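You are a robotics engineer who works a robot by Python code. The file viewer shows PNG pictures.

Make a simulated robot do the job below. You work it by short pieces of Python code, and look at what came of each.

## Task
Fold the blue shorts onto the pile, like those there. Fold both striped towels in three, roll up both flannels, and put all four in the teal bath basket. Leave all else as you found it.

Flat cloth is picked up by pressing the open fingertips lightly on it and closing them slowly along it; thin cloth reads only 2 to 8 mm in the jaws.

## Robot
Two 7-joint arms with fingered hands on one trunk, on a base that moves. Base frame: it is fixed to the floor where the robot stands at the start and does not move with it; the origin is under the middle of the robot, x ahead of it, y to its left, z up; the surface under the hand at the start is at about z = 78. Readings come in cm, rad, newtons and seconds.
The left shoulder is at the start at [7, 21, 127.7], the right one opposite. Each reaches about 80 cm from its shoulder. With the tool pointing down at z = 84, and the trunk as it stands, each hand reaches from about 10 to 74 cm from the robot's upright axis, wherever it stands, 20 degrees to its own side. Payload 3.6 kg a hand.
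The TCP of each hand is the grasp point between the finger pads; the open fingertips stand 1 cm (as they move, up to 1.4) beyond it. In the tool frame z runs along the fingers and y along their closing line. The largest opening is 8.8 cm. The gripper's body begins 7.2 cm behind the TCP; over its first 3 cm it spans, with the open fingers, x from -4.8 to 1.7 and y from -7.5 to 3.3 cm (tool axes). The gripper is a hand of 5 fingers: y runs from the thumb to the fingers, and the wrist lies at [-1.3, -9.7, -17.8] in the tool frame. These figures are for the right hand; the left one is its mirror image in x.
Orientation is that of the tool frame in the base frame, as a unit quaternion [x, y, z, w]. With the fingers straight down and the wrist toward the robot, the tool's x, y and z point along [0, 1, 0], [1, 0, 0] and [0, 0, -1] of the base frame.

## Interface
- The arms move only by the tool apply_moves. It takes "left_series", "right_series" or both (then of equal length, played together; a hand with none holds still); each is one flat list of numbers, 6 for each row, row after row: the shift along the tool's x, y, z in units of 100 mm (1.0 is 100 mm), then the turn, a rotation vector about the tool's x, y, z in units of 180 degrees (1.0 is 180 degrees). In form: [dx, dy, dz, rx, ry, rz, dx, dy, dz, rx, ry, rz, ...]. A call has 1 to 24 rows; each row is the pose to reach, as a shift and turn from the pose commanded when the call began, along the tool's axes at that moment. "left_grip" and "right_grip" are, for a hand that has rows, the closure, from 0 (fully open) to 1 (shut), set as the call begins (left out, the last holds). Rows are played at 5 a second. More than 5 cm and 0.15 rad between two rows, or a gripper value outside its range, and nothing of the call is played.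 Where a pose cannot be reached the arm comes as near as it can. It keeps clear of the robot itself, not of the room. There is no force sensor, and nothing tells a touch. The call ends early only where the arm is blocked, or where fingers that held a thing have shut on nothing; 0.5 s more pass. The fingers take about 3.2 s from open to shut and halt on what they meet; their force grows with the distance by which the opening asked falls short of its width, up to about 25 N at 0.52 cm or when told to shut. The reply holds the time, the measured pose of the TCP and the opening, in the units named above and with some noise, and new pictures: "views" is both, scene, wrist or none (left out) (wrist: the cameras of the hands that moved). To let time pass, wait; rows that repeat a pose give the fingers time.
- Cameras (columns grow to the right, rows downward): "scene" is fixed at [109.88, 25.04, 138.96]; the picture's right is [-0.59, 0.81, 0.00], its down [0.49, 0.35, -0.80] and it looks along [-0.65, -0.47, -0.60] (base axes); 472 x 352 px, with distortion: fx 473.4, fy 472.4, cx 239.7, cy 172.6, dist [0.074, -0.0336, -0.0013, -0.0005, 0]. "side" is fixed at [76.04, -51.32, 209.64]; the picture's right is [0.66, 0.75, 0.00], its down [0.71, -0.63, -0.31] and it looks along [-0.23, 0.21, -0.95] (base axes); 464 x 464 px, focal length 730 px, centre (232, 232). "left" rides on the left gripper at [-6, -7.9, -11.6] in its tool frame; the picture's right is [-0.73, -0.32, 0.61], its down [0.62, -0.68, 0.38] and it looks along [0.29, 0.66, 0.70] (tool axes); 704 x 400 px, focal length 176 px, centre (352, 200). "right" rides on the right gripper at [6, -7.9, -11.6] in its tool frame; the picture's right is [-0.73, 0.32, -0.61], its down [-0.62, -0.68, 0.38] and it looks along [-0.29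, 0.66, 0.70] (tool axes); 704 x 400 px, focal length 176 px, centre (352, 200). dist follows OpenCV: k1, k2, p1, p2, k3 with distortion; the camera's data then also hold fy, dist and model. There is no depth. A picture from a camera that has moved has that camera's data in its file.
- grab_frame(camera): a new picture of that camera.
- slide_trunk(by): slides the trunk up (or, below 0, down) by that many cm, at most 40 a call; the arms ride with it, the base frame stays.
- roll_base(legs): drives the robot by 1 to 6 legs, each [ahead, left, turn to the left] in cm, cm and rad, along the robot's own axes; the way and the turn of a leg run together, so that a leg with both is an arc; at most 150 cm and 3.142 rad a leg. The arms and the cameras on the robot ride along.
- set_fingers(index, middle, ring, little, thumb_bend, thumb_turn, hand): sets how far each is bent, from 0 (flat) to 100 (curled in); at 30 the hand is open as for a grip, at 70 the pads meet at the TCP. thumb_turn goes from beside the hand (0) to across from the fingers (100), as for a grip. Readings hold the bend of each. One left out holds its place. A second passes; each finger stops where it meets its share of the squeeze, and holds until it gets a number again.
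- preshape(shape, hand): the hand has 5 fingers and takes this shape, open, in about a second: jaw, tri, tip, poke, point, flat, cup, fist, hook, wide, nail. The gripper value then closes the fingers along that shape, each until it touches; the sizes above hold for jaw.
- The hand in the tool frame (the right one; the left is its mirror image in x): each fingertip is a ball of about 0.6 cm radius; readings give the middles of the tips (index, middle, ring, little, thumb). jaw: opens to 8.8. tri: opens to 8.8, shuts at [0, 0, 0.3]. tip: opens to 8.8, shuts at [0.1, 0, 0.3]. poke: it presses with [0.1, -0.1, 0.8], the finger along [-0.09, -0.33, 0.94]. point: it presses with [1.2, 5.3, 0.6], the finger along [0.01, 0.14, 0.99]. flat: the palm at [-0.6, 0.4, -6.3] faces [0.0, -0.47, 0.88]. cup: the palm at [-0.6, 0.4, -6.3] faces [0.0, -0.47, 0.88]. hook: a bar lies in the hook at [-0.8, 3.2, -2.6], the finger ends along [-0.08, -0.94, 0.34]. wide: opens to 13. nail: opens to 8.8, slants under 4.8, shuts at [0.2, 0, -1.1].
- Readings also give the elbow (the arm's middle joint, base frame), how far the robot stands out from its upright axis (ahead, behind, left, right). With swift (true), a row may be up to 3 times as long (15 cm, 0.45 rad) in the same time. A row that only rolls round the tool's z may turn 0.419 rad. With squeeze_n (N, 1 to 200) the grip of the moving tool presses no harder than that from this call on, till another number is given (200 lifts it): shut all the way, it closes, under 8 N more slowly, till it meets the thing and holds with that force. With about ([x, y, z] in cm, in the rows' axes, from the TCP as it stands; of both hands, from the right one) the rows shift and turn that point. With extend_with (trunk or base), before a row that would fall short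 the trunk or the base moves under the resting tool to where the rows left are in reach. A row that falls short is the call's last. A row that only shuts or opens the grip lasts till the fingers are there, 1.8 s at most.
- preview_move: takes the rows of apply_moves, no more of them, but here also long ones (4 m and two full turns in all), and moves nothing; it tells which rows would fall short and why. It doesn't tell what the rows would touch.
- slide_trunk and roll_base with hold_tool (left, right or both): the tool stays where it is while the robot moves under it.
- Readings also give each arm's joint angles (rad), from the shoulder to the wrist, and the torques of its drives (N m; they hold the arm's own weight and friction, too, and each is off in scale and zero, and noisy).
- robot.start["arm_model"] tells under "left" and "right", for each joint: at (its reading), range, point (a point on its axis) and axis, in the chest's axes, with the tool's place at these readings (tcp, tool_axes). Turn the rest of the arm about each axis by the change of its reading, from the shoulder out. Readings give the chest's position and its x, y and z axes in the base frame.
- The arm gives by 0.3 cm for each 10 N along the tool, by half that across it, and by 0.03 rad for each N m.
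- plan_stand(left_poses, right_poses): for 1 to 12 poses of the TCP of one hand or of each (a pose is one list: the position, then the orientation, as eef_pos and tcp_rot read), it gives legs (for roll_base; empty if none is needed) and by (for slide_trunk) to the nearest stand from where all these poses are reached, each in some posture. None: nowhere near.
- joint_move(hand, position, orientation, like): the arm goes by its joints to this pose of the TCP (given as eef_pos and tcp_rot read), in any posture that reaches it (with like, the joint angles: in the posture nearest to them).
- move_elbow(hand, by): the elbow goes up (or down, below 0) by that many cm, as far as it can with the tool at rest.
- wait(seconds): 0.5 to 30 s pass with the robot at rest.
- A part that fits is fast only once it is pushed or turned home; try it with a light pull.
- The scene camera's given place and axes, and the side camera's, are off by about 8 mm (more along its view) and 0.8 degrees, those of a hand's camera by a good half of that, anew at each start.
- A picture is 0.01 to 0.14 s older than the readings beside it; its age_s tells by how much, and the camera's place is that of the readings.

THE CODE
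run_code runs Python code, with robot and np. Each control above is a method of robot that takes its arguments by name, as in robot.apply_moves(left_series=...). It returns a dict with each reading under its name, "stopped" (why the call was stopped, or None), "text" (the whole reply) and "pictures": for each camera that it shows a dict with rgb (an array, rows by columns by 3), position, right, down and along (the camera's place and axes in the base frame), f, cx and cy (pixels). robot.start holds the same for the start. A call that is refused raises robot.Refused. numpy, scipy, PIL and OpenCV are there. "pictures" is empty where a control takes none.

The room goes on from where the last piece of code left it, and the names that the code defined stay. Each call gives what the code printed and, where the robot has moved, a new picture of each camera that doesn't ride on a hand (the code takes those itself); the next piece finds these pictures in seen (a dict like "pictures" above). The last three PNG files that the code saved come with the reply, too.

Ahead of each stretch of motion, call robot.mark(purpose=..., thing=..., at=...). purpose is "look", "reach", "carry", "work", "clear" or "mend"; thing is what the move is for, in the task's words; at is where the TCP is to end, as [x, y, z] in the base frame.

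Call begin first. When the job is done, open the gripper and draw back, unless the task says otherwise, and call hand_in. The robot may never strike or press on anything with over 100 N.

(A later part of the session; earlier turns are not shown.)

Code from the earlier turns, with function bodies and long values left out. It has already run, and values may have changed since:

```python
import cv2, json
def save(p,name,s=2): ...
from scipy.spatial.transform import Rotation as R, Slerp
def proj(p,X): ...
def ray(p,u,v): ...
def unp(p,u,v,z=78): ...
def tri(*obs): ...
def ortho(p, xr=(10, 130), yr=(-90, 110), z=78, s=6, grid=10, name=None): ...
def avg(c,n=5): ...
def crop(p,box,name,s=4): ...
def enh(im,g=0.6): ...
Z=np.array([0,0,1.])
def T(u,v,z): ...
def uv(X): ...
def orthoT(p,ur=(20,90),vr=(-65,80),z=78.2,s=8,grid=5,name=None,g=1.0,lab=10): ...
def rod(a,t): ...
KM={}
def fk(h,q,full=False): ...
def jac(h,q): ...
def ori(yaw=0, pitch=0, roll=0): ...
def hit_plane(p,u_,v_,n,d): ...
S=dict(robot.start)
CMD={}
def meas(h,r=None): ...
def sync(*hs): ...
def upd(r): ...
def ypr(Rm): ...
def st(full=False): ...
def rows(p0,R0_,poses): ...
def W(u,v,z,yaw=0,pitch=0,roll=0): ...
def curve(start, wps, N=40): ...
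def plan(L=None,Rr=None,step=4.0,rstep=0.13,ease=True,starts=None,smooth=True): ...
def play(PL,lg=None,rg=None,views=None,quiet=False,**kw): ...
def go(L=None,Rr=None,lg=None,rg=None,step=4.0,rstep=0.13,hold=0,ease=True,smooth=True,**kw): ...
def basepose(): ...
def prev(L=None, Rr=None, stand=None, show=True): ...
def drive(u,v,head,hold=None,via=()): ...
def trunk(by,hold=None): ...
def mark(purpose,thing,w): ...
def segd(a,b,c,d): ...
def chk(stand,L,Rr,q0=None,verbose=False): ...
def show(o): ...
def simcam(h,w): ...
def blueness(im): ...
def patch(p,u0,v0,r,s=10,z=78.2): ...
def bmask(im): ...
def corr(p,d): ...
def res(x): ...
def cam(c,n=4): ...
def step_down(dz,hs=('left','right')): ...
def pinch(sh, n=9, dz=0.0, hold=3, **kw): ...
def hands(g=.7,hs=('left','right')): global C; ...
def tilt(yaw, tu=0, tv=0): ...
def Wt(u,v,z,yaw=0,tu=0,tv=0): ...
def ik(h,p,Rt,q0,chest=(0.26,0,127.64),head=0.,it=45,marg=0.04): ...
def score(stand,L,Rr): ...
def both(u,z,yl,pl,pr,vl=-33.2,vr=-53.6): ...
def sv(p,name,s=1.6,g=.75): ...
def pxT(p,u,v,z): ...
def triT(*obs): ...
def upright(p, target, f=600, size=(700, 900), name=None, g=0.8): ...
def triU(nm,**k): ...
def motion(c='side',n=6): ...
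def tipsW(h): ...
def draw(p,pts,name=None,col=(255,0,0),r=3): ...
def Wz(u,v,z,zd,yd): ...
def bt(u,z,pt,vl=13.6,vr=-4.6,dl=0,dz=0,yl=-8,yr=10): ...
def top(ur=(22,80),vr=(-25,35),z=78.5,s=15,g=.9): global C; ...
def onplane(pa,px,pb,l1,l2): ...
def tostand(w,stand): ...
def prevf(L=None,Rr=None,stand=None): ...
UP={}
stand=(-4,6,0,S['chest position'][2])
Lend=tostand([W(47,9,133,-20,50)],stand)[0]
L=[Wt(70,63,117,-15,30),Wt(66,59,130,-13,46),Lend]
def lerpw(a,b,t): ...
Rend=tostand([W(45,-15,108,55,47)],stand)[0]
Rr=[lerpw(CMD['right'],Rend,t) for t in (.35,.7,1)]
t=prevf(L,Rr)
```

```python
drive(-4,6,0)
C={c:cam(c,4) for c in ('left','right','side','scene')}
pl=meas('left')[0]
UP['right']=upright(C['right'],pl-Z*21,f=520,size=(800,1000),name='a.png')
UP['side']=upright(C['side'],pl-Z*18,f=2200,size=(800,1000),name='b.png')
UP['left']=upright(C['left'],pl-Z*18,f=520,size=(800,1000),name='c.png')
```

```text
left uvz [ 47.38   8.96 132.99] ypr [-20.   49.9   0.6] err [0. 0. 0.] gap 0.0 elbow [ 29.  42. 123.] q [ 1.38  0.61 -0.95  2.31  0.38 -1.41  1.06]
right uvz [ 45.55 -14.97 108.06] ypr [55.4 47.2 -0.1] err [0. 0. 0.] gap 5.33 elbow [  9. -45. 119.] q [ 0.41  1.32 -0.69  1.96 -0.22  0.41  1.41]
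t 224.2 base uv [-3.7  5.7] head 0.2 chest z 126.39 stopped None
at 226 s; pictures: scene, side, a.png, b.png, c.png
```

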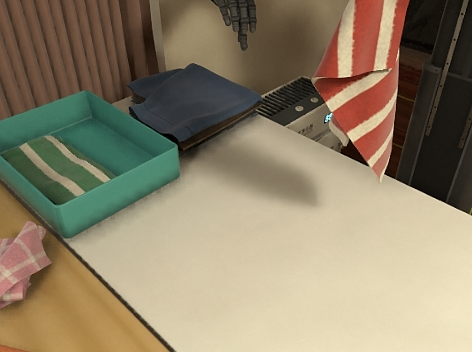

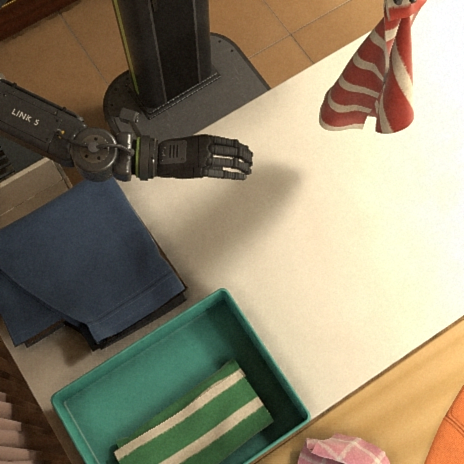

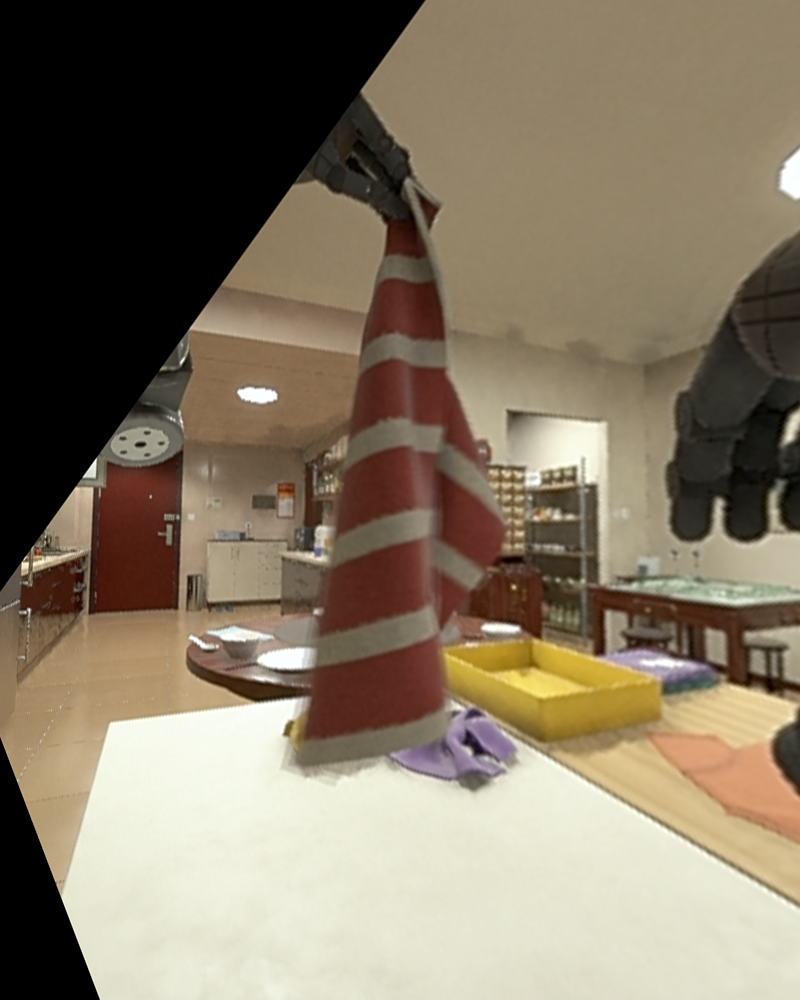

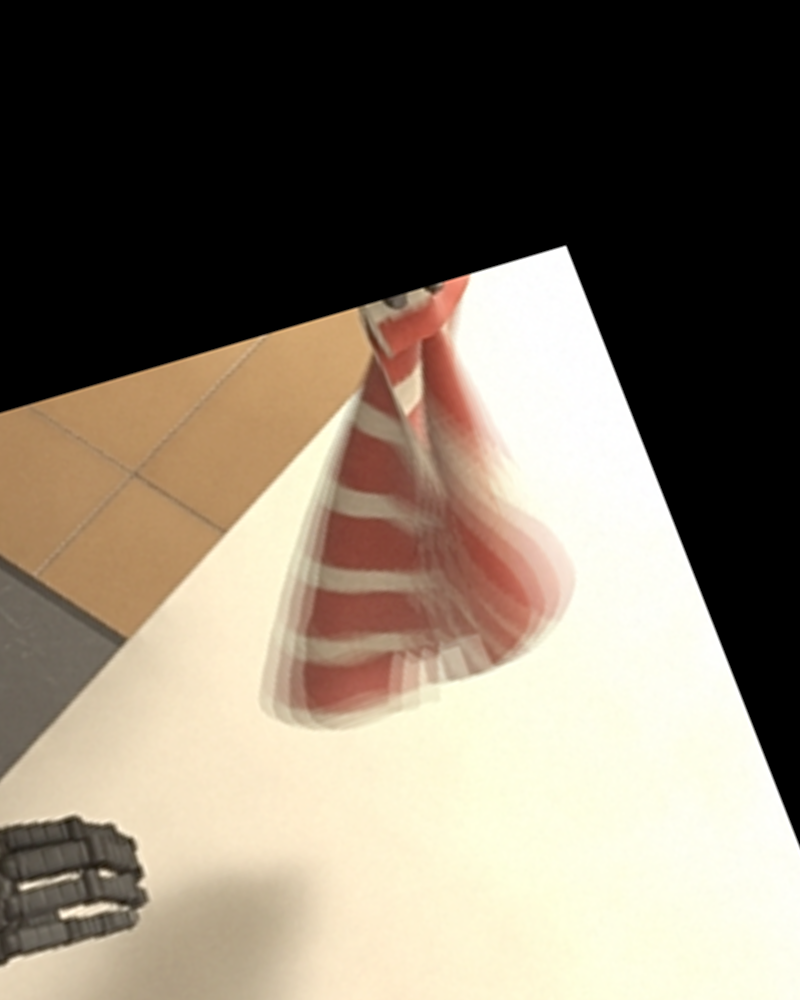

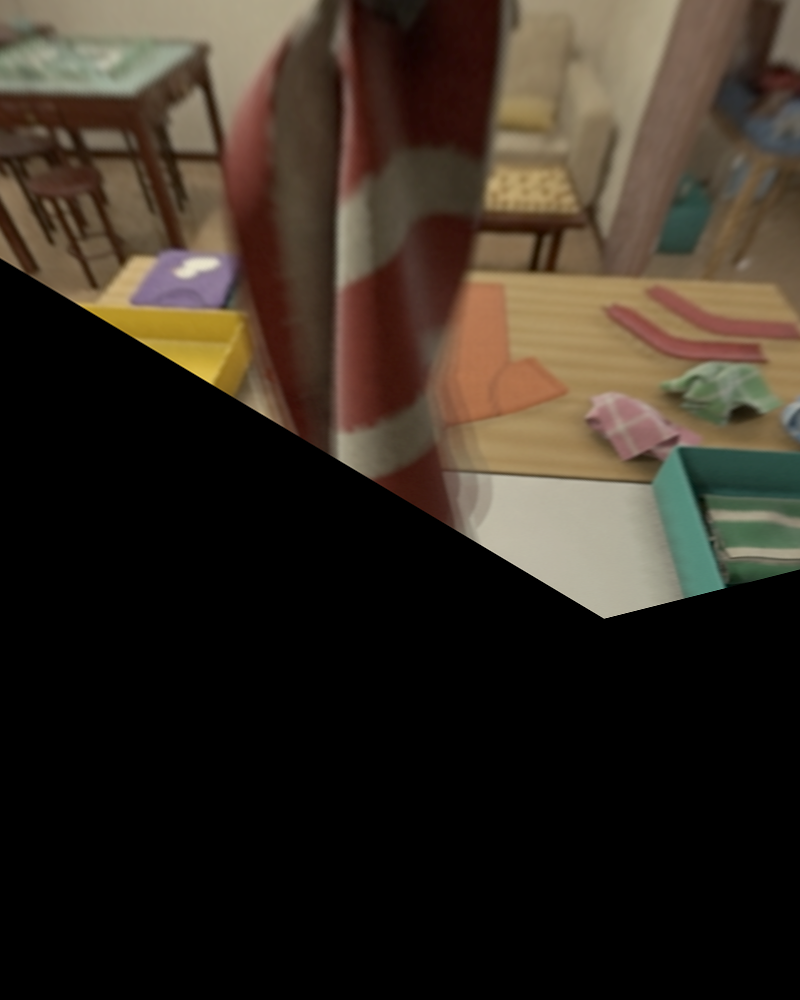

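```python
C={c:cam(c,1) for c in ('right','side','scene')}
UP['right']=upright(C['right'],pl-Z*21,f=520,size=(800,1000),name='a.png')
UP['side']=upright(C['side'],pl-Z*18,f=2200,size=(800,800),name='b.png')
UP['scene']=upright(C['scene'],pl-Z*30,f=1500,size=(800,800),name='c.png')
```

```text
at 229 s; pictures: a.png, b.png, c.png
```

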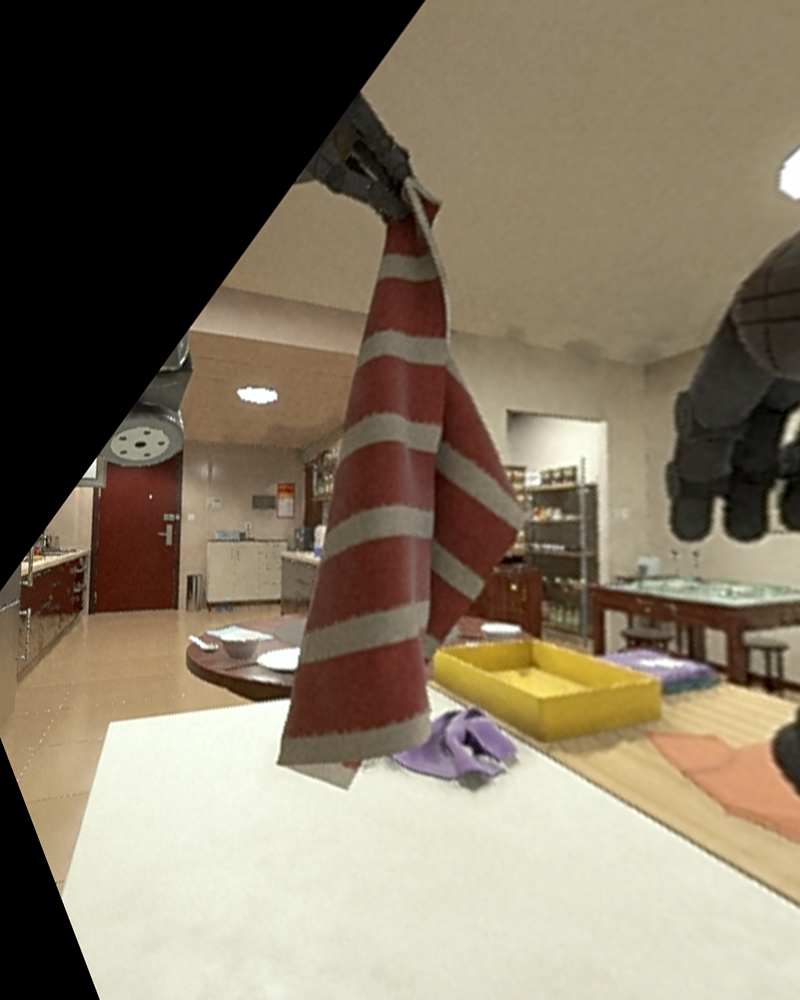

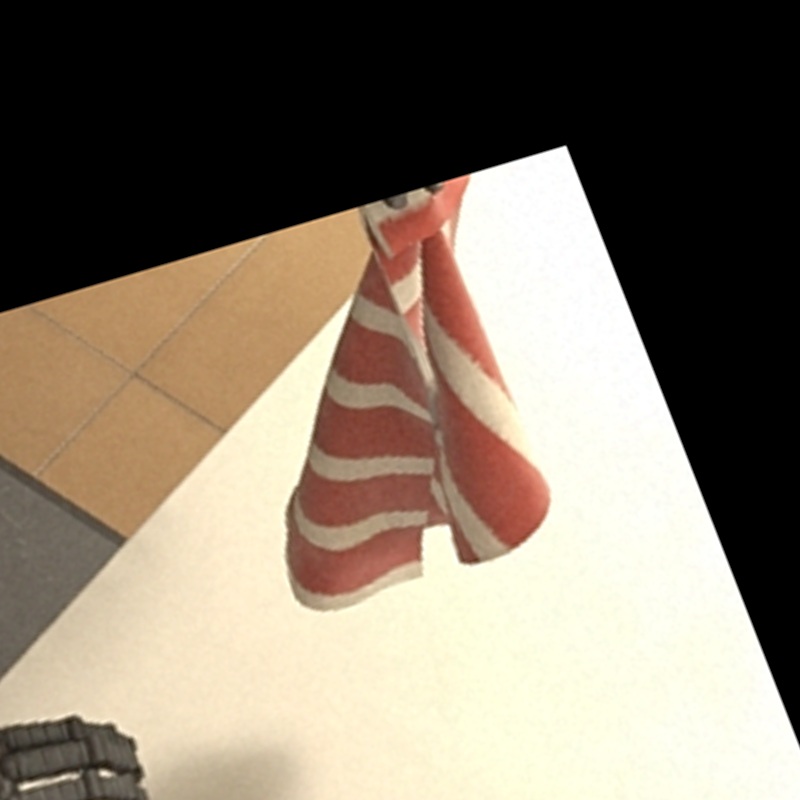

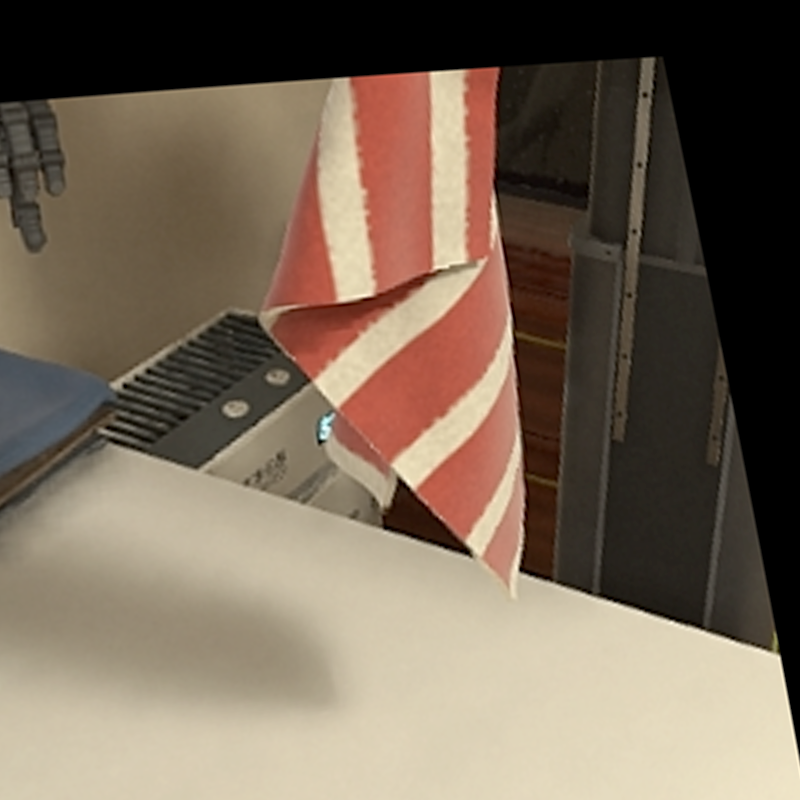

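```python
C={c:cam(c,3) for c in ('right','side','scene','left')}
UP['right']=upright(C['right'],pl-Z*21,f=520,size=(800,1000),name='a.png')
UP['side']=upright(C['side'],pl-Z*18,f=2200,size=(800,800),name='b.png')
UP['scene']=upright(C['scene'],pl-Z*30,f=1500,size=(800,800),name='c.png')
print(KM['left']['rg'],KM['right']['rg'])
print(S['trunk travel left (down, up)'])
```

```text
[[-1.15192  2.96706]
 [-0.40143  2.56563]
 [-2.56563  2.56563]
 [ 0.03491  2.51327]
 [-2.86234  2.86234]
 [-1.41372  1.41372]
 [-3.00197  3.00197]] [[-1.15192  2.96706]
 [-0.40143  2.56563]
 [-2.56563  2.56563]
 [ 0.03491  2.51327]
 [-2.86234  2.86234]
 [-1.41372  1.41372]
 [-3.00197  3.00197]]
[-80.0, 14.0]
at 232 s; pictures: a.png, b.png, c.png
```

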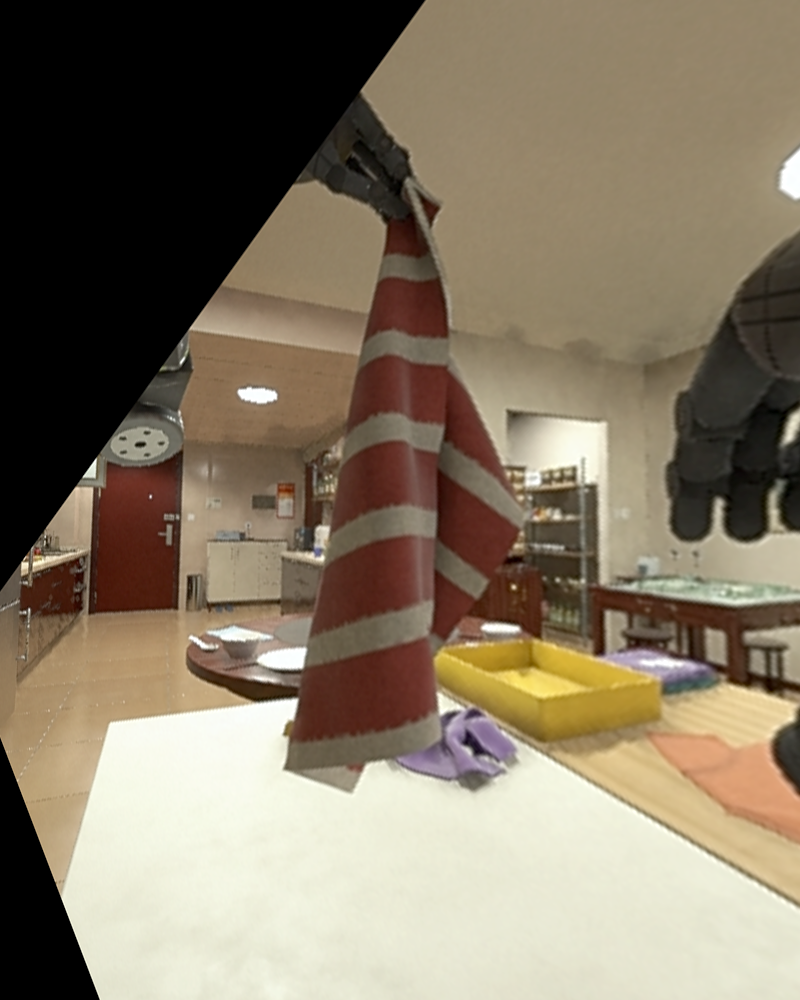

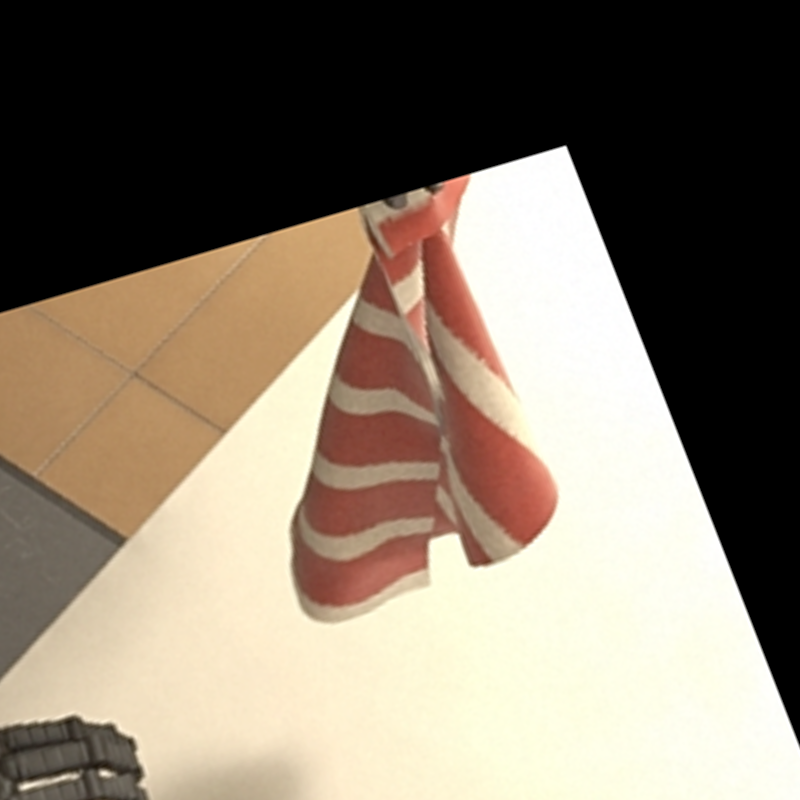

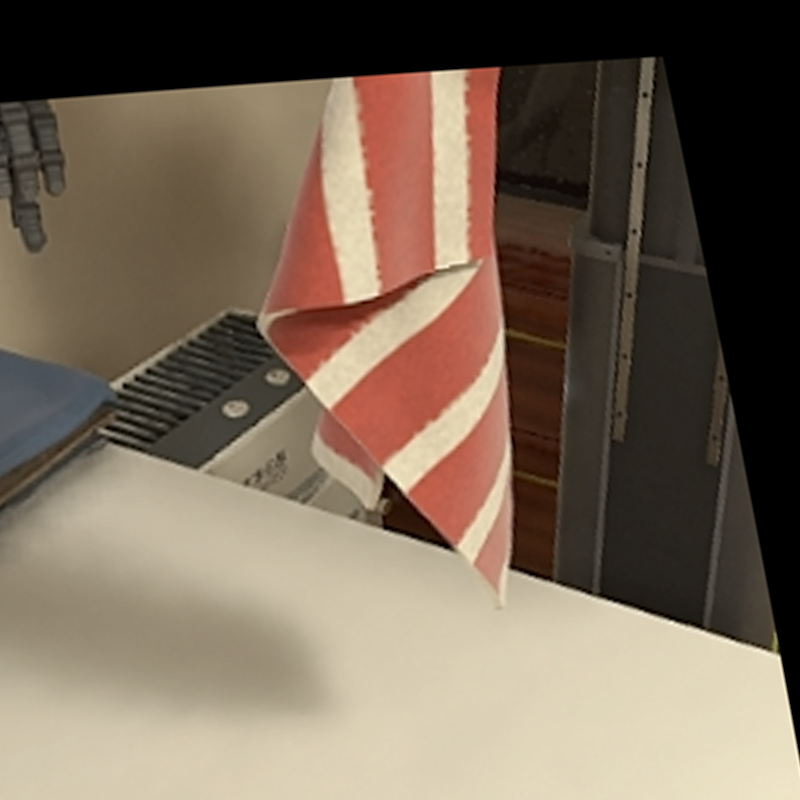

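```python
triU('F',right=(520,530),scene=(260,320))
triU('stripe3',right=(518,528),scene=(262,322),side=(525,535))
triU('stripe4',right=(480,592),scene=(318,395),side=(480,562))
triU('D',right=(352,792),scene=(500,608))
triU('A',side=(428,585),scene=(372,508))
def ray(p,x,y):
    d=p['along']+(x-p['cx'])/p['f']*p['right']+(y-p['cy'])/p['f']*p['down'];return p['position'],d/np.linalg.norm(d)
o,d=ray(UP['scene'],488,260)
for t in np.arange(62,76,1.5):
    X=o+d*t;print(t,uv(X).round(1),np.linalg.norm(X-pl).round(1),proj(UP['right'],X).round(0),proj(UP['side'],X).round(0))
stand=(-3.7,5.7,0.2,126.4)
for yaw in (-150,-130,-110,-90,20,40,60):
    best=[]
    for pit in (20,35,50,65):
        for (u,v) in ((47,9),(40,0),(52,0),(45,20),(55,20),(35,10),(50,35)):
            s=score(stand,[W(u,v,131,yaw,pit)],None)
            if s[0]<.3: best.append((round(s[1],2),pit,u,v))
    print(yaw,sorted(best)[::-1][:5])
```

```text
F [ 55.1   6.  110. ] [0.04 0.04]
stripe3 [ 56.1   7.6 110.6] [0.49 0.6  0.68]
stripe4 [ 53.2   7.9 105.7] [0.17 0.14 0.16]
D [45.8 14.  90.8] [0.11 0.11]
A [49.6  8.6 97.7] [0. 0.]
62.0 [ 53.4  16.3 114.4] 20.9 [427. 477.] [576. 365.]
63.5 [ 52.2  15.7 113.8] 20.9 [417. 483.] [549. 367.]
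65.0 [ 50.9  15.2 113.2] 21.0 [407. 489.] [523. 369.]
66.5 [ 49.7  14.6 112.6] 21.3 [396. 496.] [497. 372.]
68.0 [ 48.4  14.  112. ] 21.6 [384. 503.] [471. 374.]
69.5 [ 47.2  13.4 111.4] 22.0 [372. 510.] [445. 376.]
71.0 [ 45.9  12.9 110.8] 22.6 [359. 518.] [420. 378.]
72.5 [ 44.7  12.3 110.2] 23.2 [345. 526.] [394. 380.]
74.0 [ 43.4  11.7 109.6] 23.9 [331. 535.] [370. 382.]
75.5 [ 42.2  11.1 109. ] 24.6 [316. 544.] [345. 384.]
-150 []
-130 []
-110 [(0.35, 65, 40, 0), (0.33, 50, 40, 0), (0.31, 65, 35, 10), (0.22, 35, 40, 0), (0.2, 50, 35, 10)]
-90 [(0.63, 50, 40, 0), (0.59, 65, 40, 0), (0.55, 35, 40, 0), (0.53, 65, 52, 0), (0.51, 65, 47, 9)]
20 [(0.08, 65, 50, 35), (0.08, 20, 55, 20), (0.07, 20, 47, 9), (0.06, 20, 52, 0), (0.05, 35, 55, 20)]
40 [(0.15, 65, 50, 35), (0.04, 35, 55, 20), (0.04, 35, 47, 9), (0.04, 35, 45, 20), (0.04, 20, 55, 20)]
60 []
at 232 s; pictures: none, as the robot has not moved
```

```python
def hs(u,v,z,az,pit,rl=0):
    # handshake pose of the right hand: z toward azimuth az, pitched up by pit; rl>0 pronates
    a,p=np.radians([az,pit]);zd=np.array([np.cos(a)*np.cos(p),np.sin(a)*np.cos(p),np.sin(p)]);yd=np.array([np.sin(a),-np.cos(a),0])
    w=Wz(u,v,z,zd,yd);return (w[0],w[1]@rod(np.array([0,0,1.]),np.radians(-rl)))
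print(uv(hs(0,0,0,50,0,20)[1][:,1]).round(2),uv(hs(0,0,0,50,0,0)[1][:,0]).round(2))
for (u,v,z) in((46,14,92),(49,9,97),(52,6,97),(54,2,97)):
    for az,pit in((50,0),(50,15),(40,15),(60,20),(45,28)):
        w=[hs(u-6,v-14,z-3,az,pit-10,25),hs(u,v,z-4,az,pit,15),hs(u,v,z,az,pit,15)]
        o=chk(stand,None,w,None,True)[-1]['right']
        print((u,v,z),az,pit,o[:5],prevf(None,w)[:90])
```

```text
[ 0.72 -0.6   0.34] [0. 0. 1.]
(46, 14, 92) 50 0 (np.float64(0.0), 50, 2, np.float64(0.23), [4.0, -9.0, 96.0]) ok
(46, 14, 92) 50 15 (np.float64(0.0), 55, 2, np.float64(0.31), [9.0, -11.0, 97.0]) ok
(46, 14, 92) 40 15 (np.float64(0.0), 56, 2, np.float64(0.22), [9.0, -8.0, 97.0]) [17 rows] right hand would fall short: row 16 (row 16: the arm would meet the robot's body
(46, 14, 92) 60 20 (np.float64(0.0), 56, 2, np.float64(0.35), [11.0, -12.0, 97.0]) ok
(46, 14, 92) 45 28 (np.float64(0.0), 59, 6, np.float64(0.09), [14.0, -5.0, 99.0]) [17 rows] right hand would fall short: row 15, 16, 17 (row 15: the arm would meet the robo
(49, 9, 97) 50 0 (np.float64(0.0), 46, 2, np.float64(0.24), [3.0, -9.0, 96.0]) ok
(49, 9, 97) 50 15 (np.float64(0.0), 50, 2, np.float64(0.38), [8.0, -13.0, 96.0]) ok
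(49, 9, 97) 40 15 (np.float64(0.0), 51, 2, np.float64(0.29), [7.0, -10.0, 96.0]) ok
(49, 9, 97) 60 20 (np.float64(0.0), 52, 2, np.float64(0.47), [11.0, -16.0, 97.0]) ok
(49, 9, 97) 45 28 (np.float64(0.0), 55, 2, np.float64(0.31), [11.0, -11.0, 97.0]) ok
(52, 6, 97) 50 0 (np.float64(0.0), 47, 2, np.float64(0.3), [6.0, -11.0, 96.0]) ok
(52, 6, 97) 50 15 (np.float64(0.0), 51, 2, np.float64(0.42), [10.0, -14.0, 96.0]) ok
(52, 6, 97) 40 15 (np.float64(0.0), 52, 2, np.float64(0.32), [9.0, -11.0, 96.0]) ok
(52, 6, 97) 60 20 (np.float64(0.0), 53, 2, np.float64(0.52), [13.0, -17.0, 97.0]) ok
(52, 6, 97) 45 28 (np.float64(0.0), 55, 2, np.float64(0.34), [13.0, -12.0, 98.0]) ok
(54, 2, 97) 50 0 (np.float64(0.0), 47, 2, np.float64(0.41), [8.0, -15.0, 96.0]) ok
(54, 2, 97) 50 15 (np.float64(0.0), 52, 2, np.float64(0.49), [11.0, -17.0, 97.0]) ok
(54, 2, 97) 40 15 (np.float64(0.0), 52, 2, np.float64(0.38), [10.0, -13.0, 96.0]) ok
(54, 2, 97) 60 20 (np.float64(0.0), 53, 2, np.float64(0.59), [14.0, -19.0, 98.0]) ok
(54, 2, 97) 45 28 (np.float64(0.0), 55, 2, np.float64(0.4), [14.0, -14.0, 98.0]) ok
at 233 s; pictures: scene, side
```

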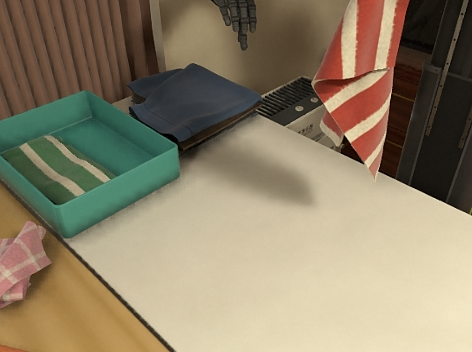

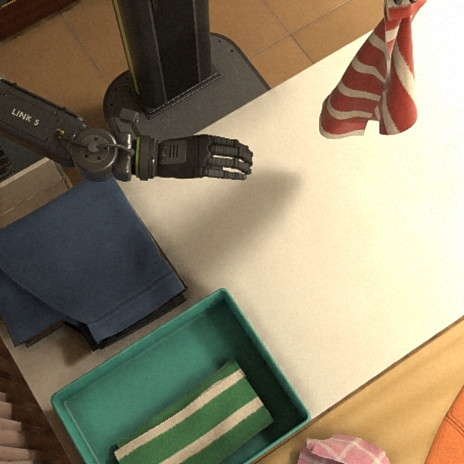

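```python
sync('left')
L=[W(49.5,7,136,-17,51),W(52.5,4,138.5,-14,52),W(53,3.5,139,-14,52)]
Rr=[hs(43,-11,100,55,-22,50),hs(44,-3,93.5,50,-3,15),hs(48.5,5.5,92,48,6,0)]
t=prevf(L,Rr);print(t)
if t=='ok':
    mark('reach','red striped towel',Rr[-1])
    go(L,Rr,rg=0.35,step=3.0)
    C={c:cam(c,1) for c in ('right','side','scene')}
    D0=T(51,8.5,97)
    UP['right']=upright(C['right'],D0,f=500,size=(900,800),name='a.png')
    UP['side']=upright(C['side'],D0,f=3000,size=(800,800),name='b.png')
    UP['scene']=upright(C['scene'],D0,f=2000,size=(800,800),name='c.png')
```

```text
ok
left uvz [ 52.99   3.53 138.94] ypr [-14.2  51.8  -0. ] err [-0.01  0.03 -0.06] gap 0.0 elbow [ 31.  38. 135.] q [ 1.85  0.45 -1.34  1.94  0.45 -1.32  1.33]
right uvz [48.45  5.43 91.97] ypr [-41.9  -0.   95.9] err [-0.05 -0.07 -0.03] gap 5.92 elbow [  3. -12.  96.] q [-0.11 -0.09 -0.35  1.51  0.55  0.27  0.97]
t 237.9 base uv [-3.7  5.7] head 0.2 chest z 126.31 stopped None
at 238 s; pictures: scene, side, a.png, b.png, c.png
```

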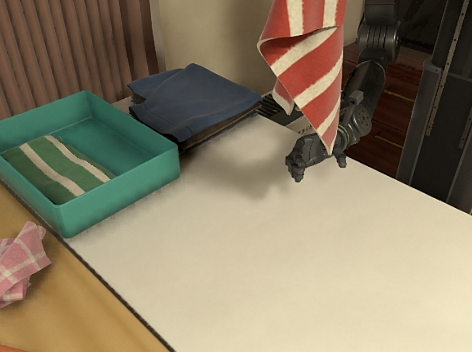

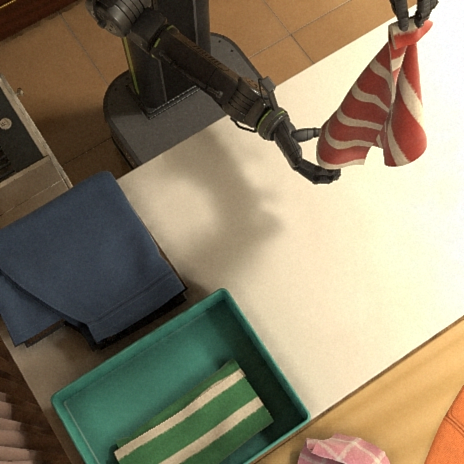

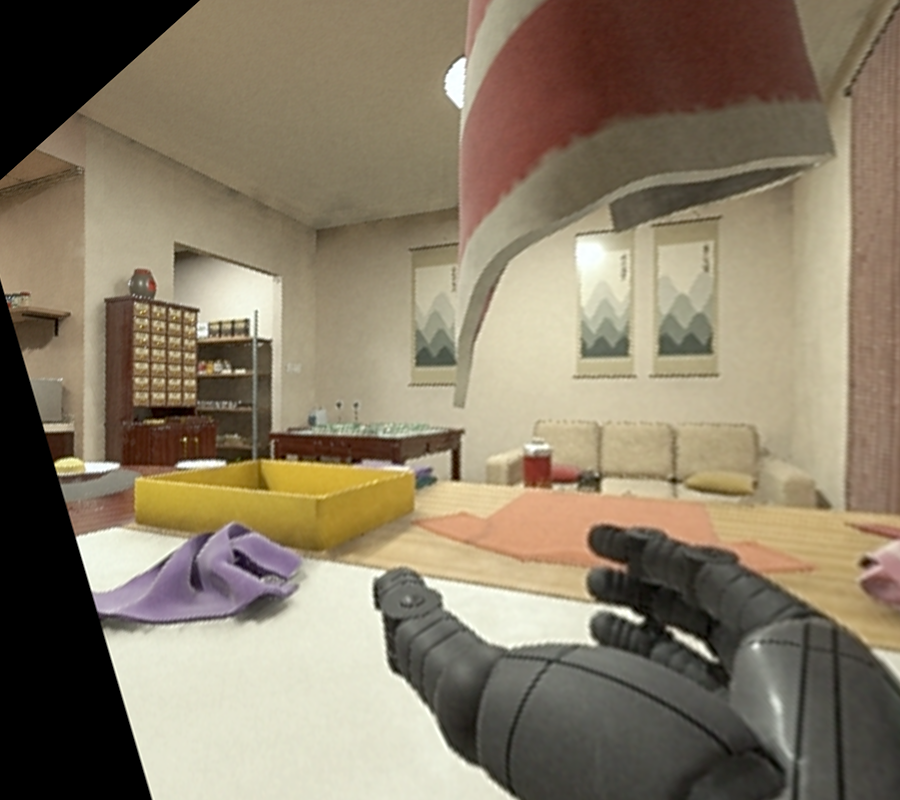

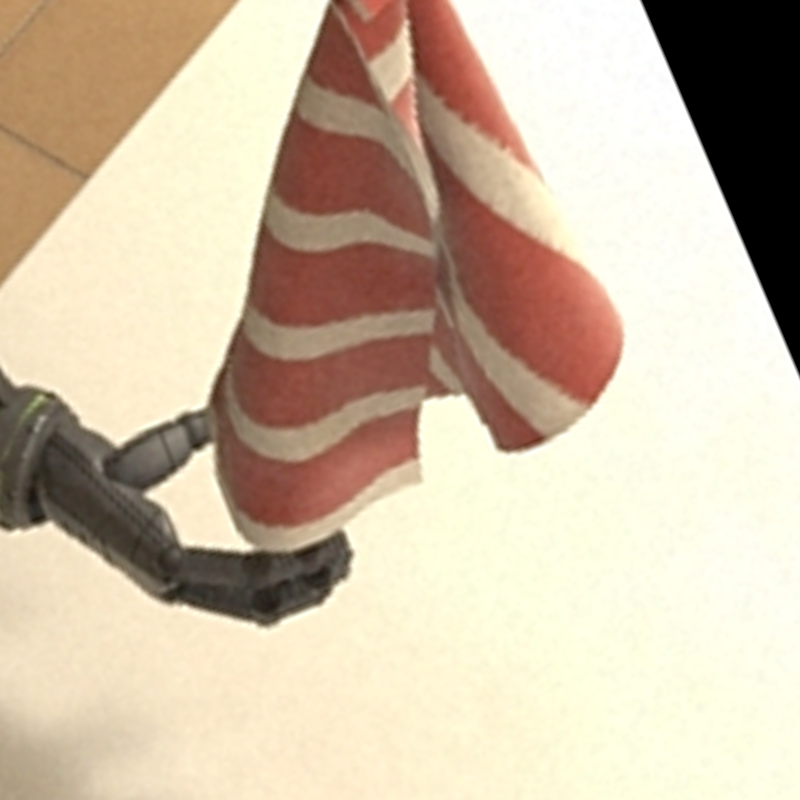

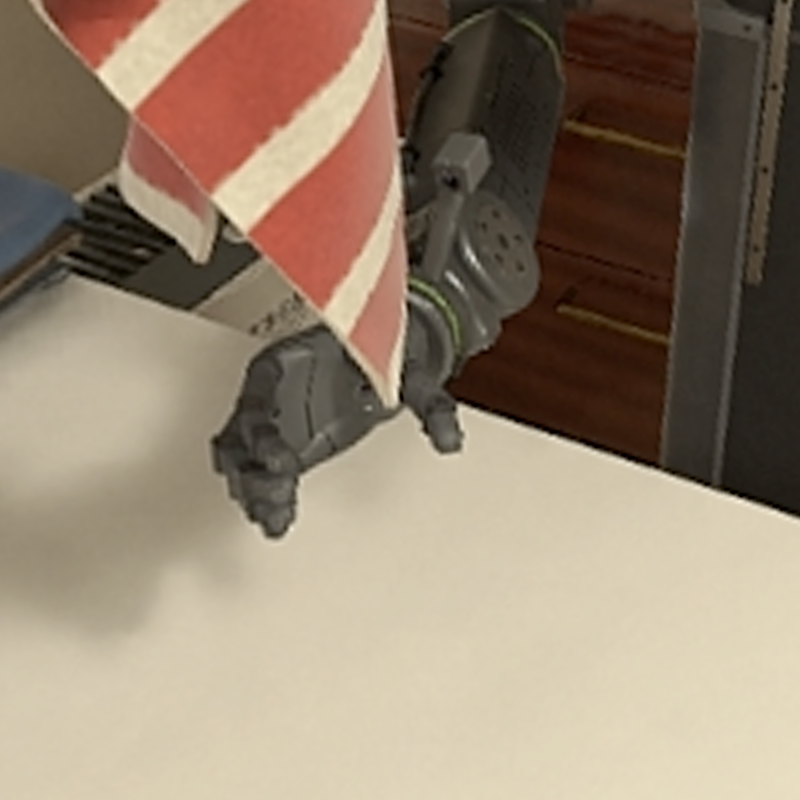

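```python
C={c:cam(c,4) for c in ('right','scene')}
UP['right']=upright(C['right'],D0,f=500,size=(900,800),name='a.png')
UP['scene']=upright(C['scene'],D0,f=2000,size=(800,800),name='c.png')
print(uv(C['right']['position']))
```

```text
[34.46028978  1.45000908 97.08836646]
at 238 s; pictures: a.png, c.png
```

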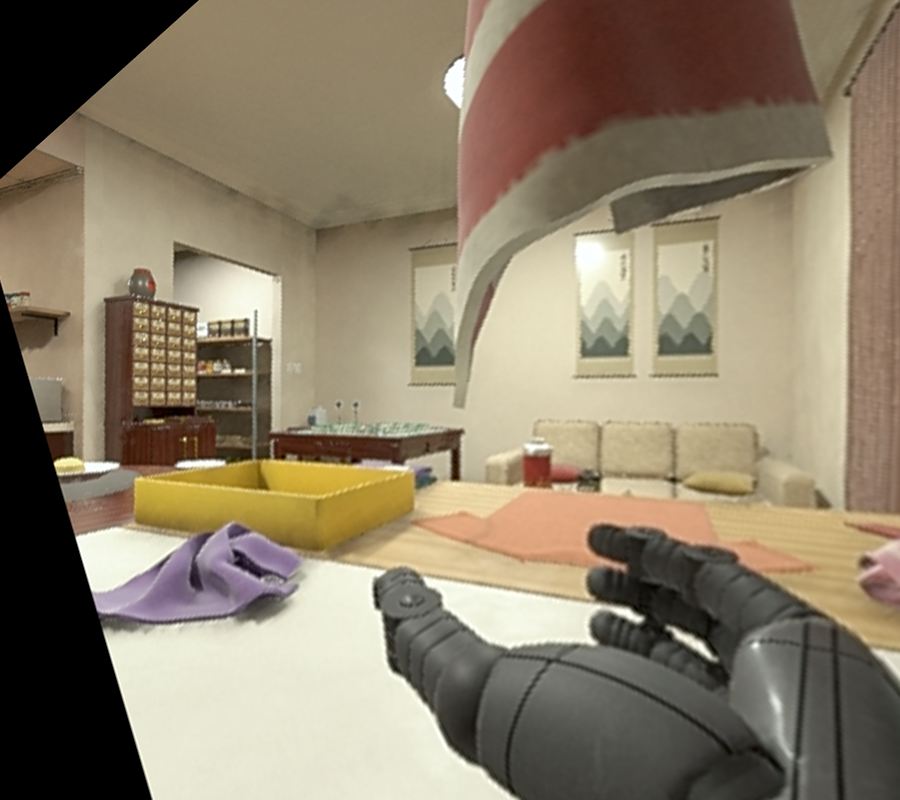

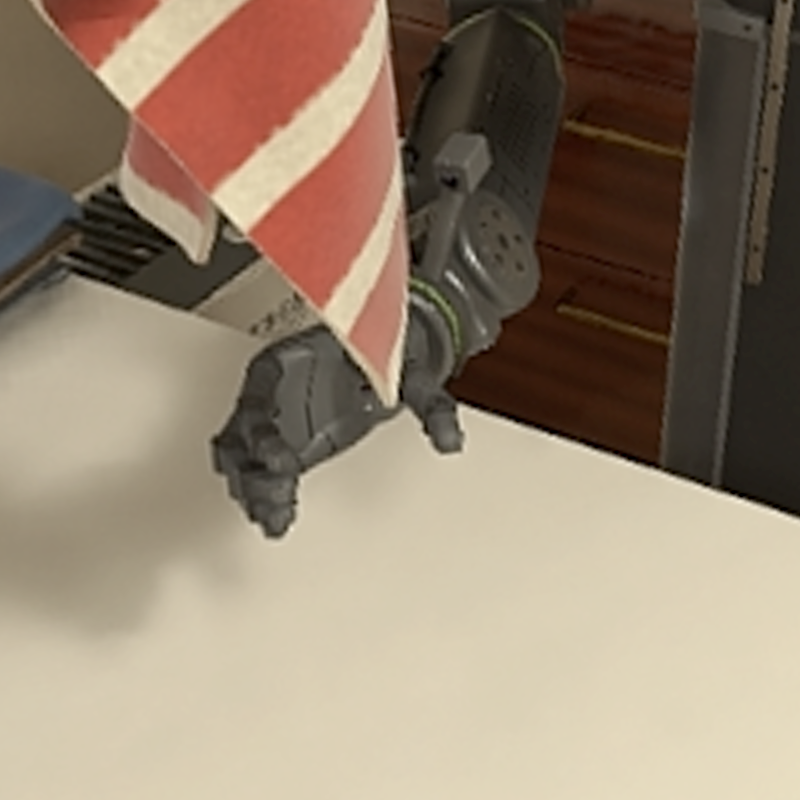

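```python
triU('D',right=(459,407),scene=(391,408))
triU('A',right=(616,232),scene=(203,265),side=(421,484))
triU('long edge stripe',right=(487,310),scene=(338,335))
triU('index',right=(607,540),scene=(283,462));print(uv(tipsW('right')[0]).round(1))
triU('thumb',right=(398,585),scene=(448,437));print(uv(tipsW('right')[4]).round(1))
o,d=ray(UP['right'],478,280)
Dp=T(*triU('D',right=(459,407),scene=(391,408)))
for t in np.arange(12,19,1.): X=o+d*t;print(t,uv(X).round(1),np.linalg.norm(X-Dp).round(1),proj(UP['scene'],X).round(0))
```

```text
Traceback (most recent call last):
  File "code108", line 1, in <module>
    triU('D',right=(459,407),scene=(391,408))
    ~~~~^^^^^^^^^^^^^^^^^^^^^^^^^^^^^^^^^^^^^
  File "code51", line 3, in triU
    X,e=tri(*[(UP[c],*px) for c,px in k.items()]);print(nm,uv(X).round(1),np.round(e,2));return uv(X)
        ~~~^^^^^^^^^^^^^^^^^^^^^^^^^^^^^^^^^^^^^^
  File "code2", line 29, in tri
    d=ray(p,u,v);M=np.eye(3)-np.outer(d,d);A+=M;b+=M@p['position']
                   ~~~~~~~~~^~~~~~~~~~~~~~
ValueError: operands could not be broadcast together with shapes (3,3) (6,6)
at 238 s; pictures: none, as the robot has not moved
```

```python
import linecache
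def ray(p,u,v):
    if 'dist' in p and p['dist'] is not None:
        K=np.array([[p['f'],0,p['cx']],[0,p.get('fy',p['f']),p['cy']],[0,0,1]])
        x,y=cv2.undistortPoints(np.array([[[u,v]]],float),K,np.array(p['dist']))[0,0]
    else:
        x=(u-p['cx'])/p['f'];y=(v-p['cy'])/p['f']
    d=p['along']+x*p['right']+y*p['down']
    return d/np.linalg.norm(d)
Dp=T(*triU('D',right=(459,407),scene=(391,408)))
triU('A',right=(616,232),scene=(203,265),side=(421,484))
triU('long edge stripe',right=(487,310),scene=(338,335))
triU('index',right=(607,540),scene=(283,462));print(uv(tipsW('right')[0]).round(1))
triU('thumb',right=(398,585),scene=(448,437));print(uv(tipsW('right')[4]).round(1))
o_=UP['right']['position'];d_=ray(UP['right'],478,280)
for t in np.arange(12,19,1.): X=o_+d_*t;print(t,uv(X).round(1),np.linalg.norm(X-Dp).round(1),proj(UP['scene'],X).round(0))
```

```text
D [51.3  8.3 96.7] [0.01 0.01]
A [ 55.5   3.1 103.6] [0.15 0.06 0.11]
long edge stripe [ 53.4   7.6 100.7] [0.32 0.32]
index [51.3  3.2 92.4] [0.08 0.08]
[51.2  3.3 92.5]
thumb [46.1  7.9 92.1] [0. 0.]
[46.  8. 92.]
12.0 [45.4  5.4 99.8] 7.2 [404. 251.]
13.0 [ 46.4   5.8 100.1] 6.5 [399. 258.]
14.0 [ 47.3   6.1 100.3] 5.8 [395. 266.]
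15.0 [ 48.2   6.4 100.5] 5.2 [390. 273.]
16.0 [ 49.1   6.7 100.7] 4.8 [385. 281.]
17.0 [ 50.    7.1 101. ] 4.6 [380. 288.]
18.0 [ 50.9   7.4 101.2] 4.6 [375. 296.]
at 238 s; pictures: none, as the robot has not moved
```

```python
for az,pit in((38,22),(42,22),(45,20)):
    Rr=[hs(50.7,7.3,95,az+3,pit-8,0),hs(51.2,7.7,99.2,az,pit,-4)]
    t=prevf(None,Rr);print(az,pit,t)
    if t=='ok':break
if t=='ok':
    mark('reach','red striped towel',Rr[-1])
    go(None,Rr,rg=0.5,step=1.6,quiet=True)
    play({'right':[CMD['right']]*2},rg=1.0,quiet=True)
    st(True)
    C={c:cam(c,2) for c in ('right','scene')}
    UP['right']=upright(C['right'],D0+Z*2,f=700,size=(900,800),name='a.png')
    UP['scene']=upright(C['scene'],D0+Z*2,f=2500,size=(800,800),name='c.png')
```

```text
38 22 ok
left uvz [ 52.98   3.55 138.94] ypr [-14.2  51.8  -0. ] err [-0.02  0.05 -0.06] gap 0.0 elbow [ 31.  38. 135.] q [ 1.85  0.45 -1.34  1.95  0.45 -1.32  1.34]
   bend [66.0, 68.0, 72.0, 72.0, 70.0, 100.0] tips [[-0.63, 0.49, 0.41], [1.27, 0.34, 0.63], [2.24, -0.09, 0.14], [3.47, -0.04, -0.96], [0.15, -0.64, 0.23]] tau [13.28, -0.24, 6.29, -1.41, -0.88, 0.22, 0.16]
right uvz [51.15  7.65 99.16] ypr [-50.4  -3.8 112. ] err [-0.05 -0.05 -0.04] gap 0.0 elbow [  8. -10.  96.] q [ 0.06 -0.11 -0.55  1.41  1.    0.65  0.74]
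   bend [68.0, 71.0, 72.0, 72.0, 70.0, 100.0] tips [[0.74, 0.41, 0.4], [-0.97, -0.08, 0.51], [-2.34, -0.19, -0.01], [-3.59, 0.02, -1.01], [0.0, -0.56, 0.43]] tau [6.66, -3.79, -0.66, 6.17, -0.45, 0.22, -0.11]
t 242.8 base uv [-3.7  5.7] head 0.2 chest z 126.39 stopped None
at 243 s; pictures: scene, side, a.png, c.png
```

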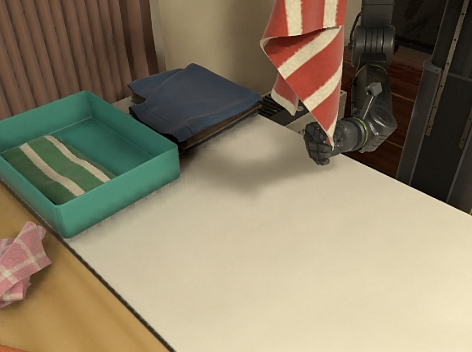

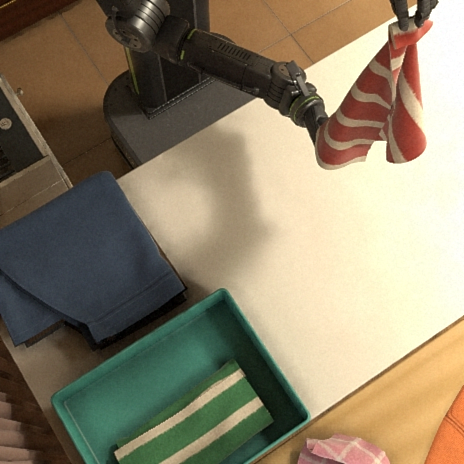

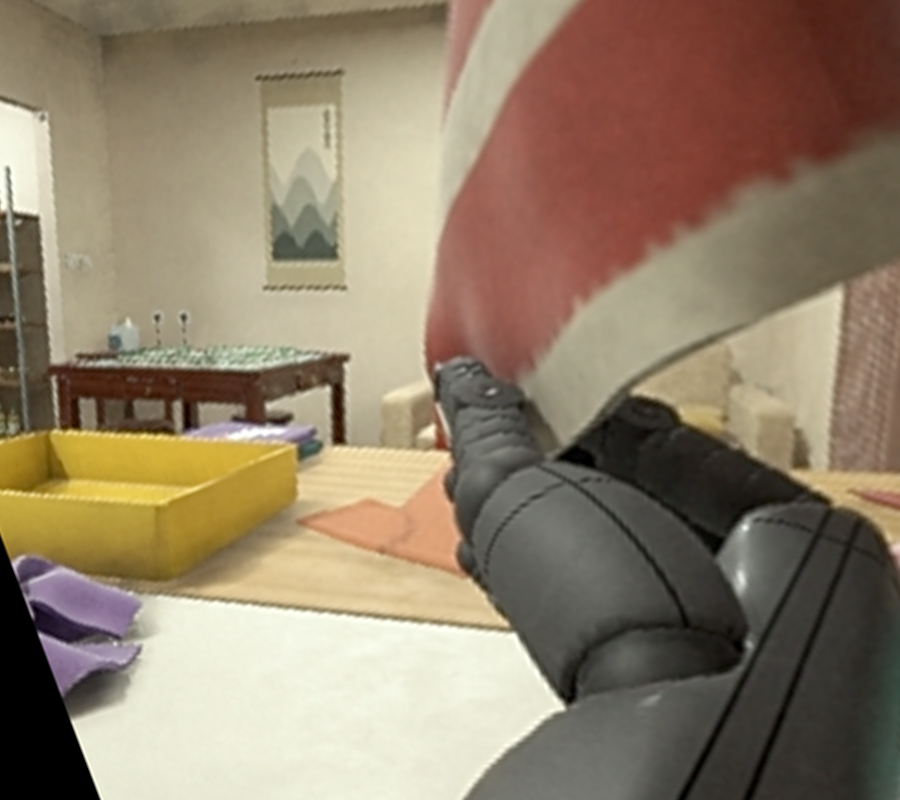

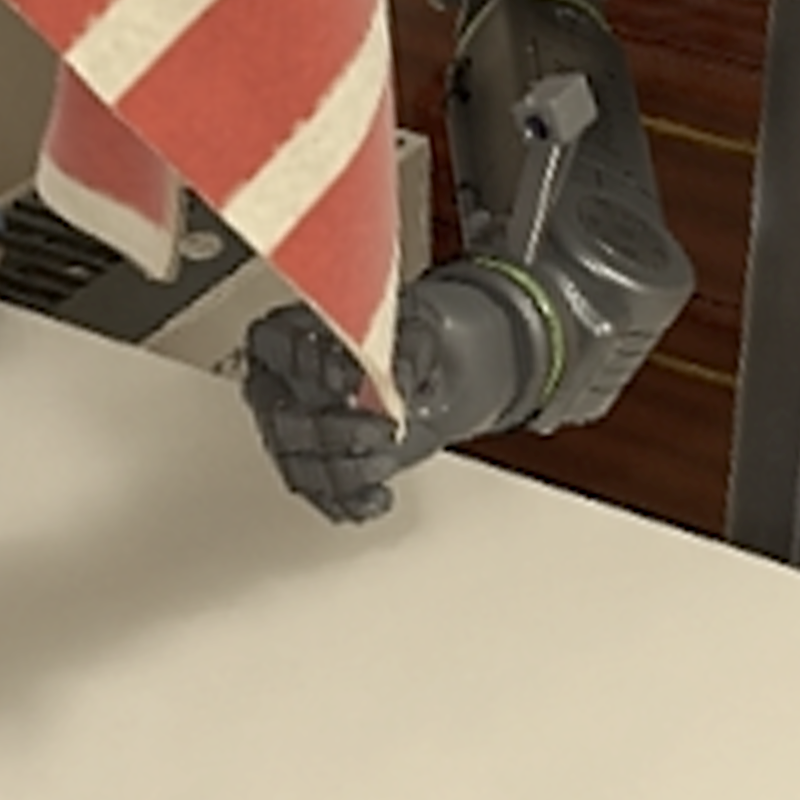

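```python
L=[W(57,12,134,-20,52),W(61,21,122,-28,50),W(63,25.5,109,-35,48)]
Re=W(61,-12,109,12,48)
Rr=[(T(50.5,-3,100.5),lerpw(CMD['right'],Re,.33)[1]),(T(55,-10,105),lerpw(CMD['right'],Re,.7)[1]),Re]
PL=plan(L,Rr,3.0);print([round(float(np.linalg.norm(a[0]-b[0])),1) for a,b in zip(PL['left'],PL['right'])])
t=prevf(L,Rr);print(t)
L2=[W(60,25.5,103,-35,44),W(53,25.5,92,-35,35),W(44,25.5,85,-35,25),W(39,25.5,82,-35,20)]
R2=[W(58,-12,103,12,44),W(51,-12,92,12,35),W(43,-12,85,12,27),W(38,-12,82,12,22)]
print(prevf(L+L2,Rr+R2))
if t=='ok':
    mark('work','red striped towel',Re)
    go(L,Rr,step=3.0)
    st(True)
```

```text
[39.5, 38.8, 38.1, 37.6, 37.3, 37.1, 36.7, 36.3, 36.0, 35.9, 35.9, 36.0, 36.3, 36.7, 37.3, 37.6]
ok
ok
left uvz [ 62.97  25.53 108.93] ypr [-35.   48.   -0.1] err [-0.03  0.03 -0.07] gap 0.0 elbow [ 21.  50. 118.] q [ 1.09  0.96 -1.28  1.53  0.14  0.08  1.16]
right uvz [ 60.94 -12.08 109.03] ypr [12. 48.  0.] err [-0.06 -0.08  0.03] gap 0.0 elbow [ 17. -23. 100.] q [ 0.36  0.28 -0.15  1.86  0.29 -0.68  0.07]
t 249.2 base uv [-3.7  5.7] head 0.2 chest z 126.39 stopped None
left uvz [ 62.97  25.53 108.93] ypr [-35.   48.   -0.1] err [-0.03  0.03 -0.07] gap 0.0 elbow [ 21.  50. 118.] q [ 1.09  0.96 -1.28  1.53  0.14  0.08  1.16]
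   bend [66.0, 69.0, 72.0, 72.0, 70.0, 100.0] tips [[-0.79, 0.61, 0.45], [1.17, 0.37, 0.51], [2.29, -0.09, 0.03], [3.47, -0.04, -0.96], [-0.07, -0.58, 0.34]] tau [13.35, 2.99, 6.77, 1.33, 0.06, 0.16, 0.16]
right uvz [ 60.94 -12.08 109.03] ypr [12. 48.  0.] err [-0.06 -0.08  0.03] gap 0.0 elbow [ 17. -23. 100.] q [ 0.36  0.28 -0.15  1.86  0.29 -0.68  0.07]
   bend [66.0, 71.0, 72.0, 72.0, 70.0, 100.0] tips [[0.68, 0.51, 0.51], [-1.05, -0.16, 0.42], [-2.34, -0.19, -0.01], [-3.59, 0.02, -1.01], [0.01, -0.36, 0.29]] tau [11.07, 2.61, 1.96, 5.1, -0.14, 0.76, -0.17]
t 249.2 base uv [-3.7  5.7] head 0.2 chest z 126.39 stopped None
at 249 s; pictures: scene, side
```

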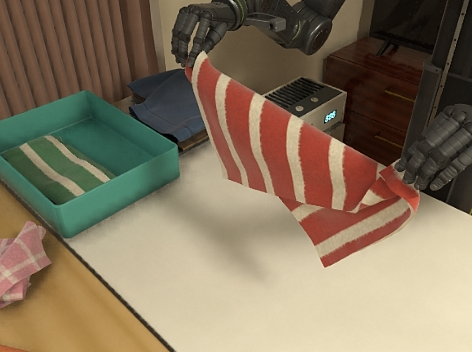

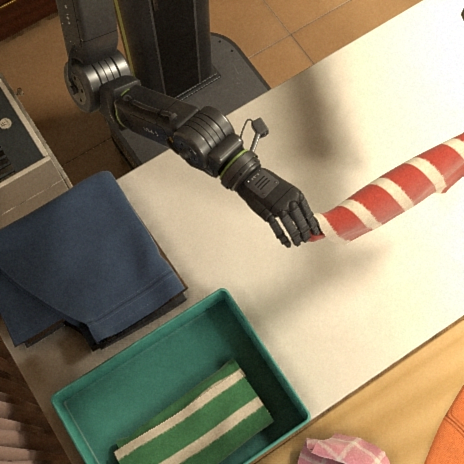

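```python
C={c:cam(c,2) for c in ('left','right','scene','side')}
M0=T(62,7,98)
UP['scene']=upright(C['scene'],M0,f=1100,size=(1000,750),name='a.png')
UP['right']=upright(C['right'],M0,f=450,size=(1000,750),name='b.png')
UP['left']=upright(C['left'],M0,f=450,size=(1000,750),name='c.png')
```

```text
at 250 s; pictures: a.png, b.png, c.png
```

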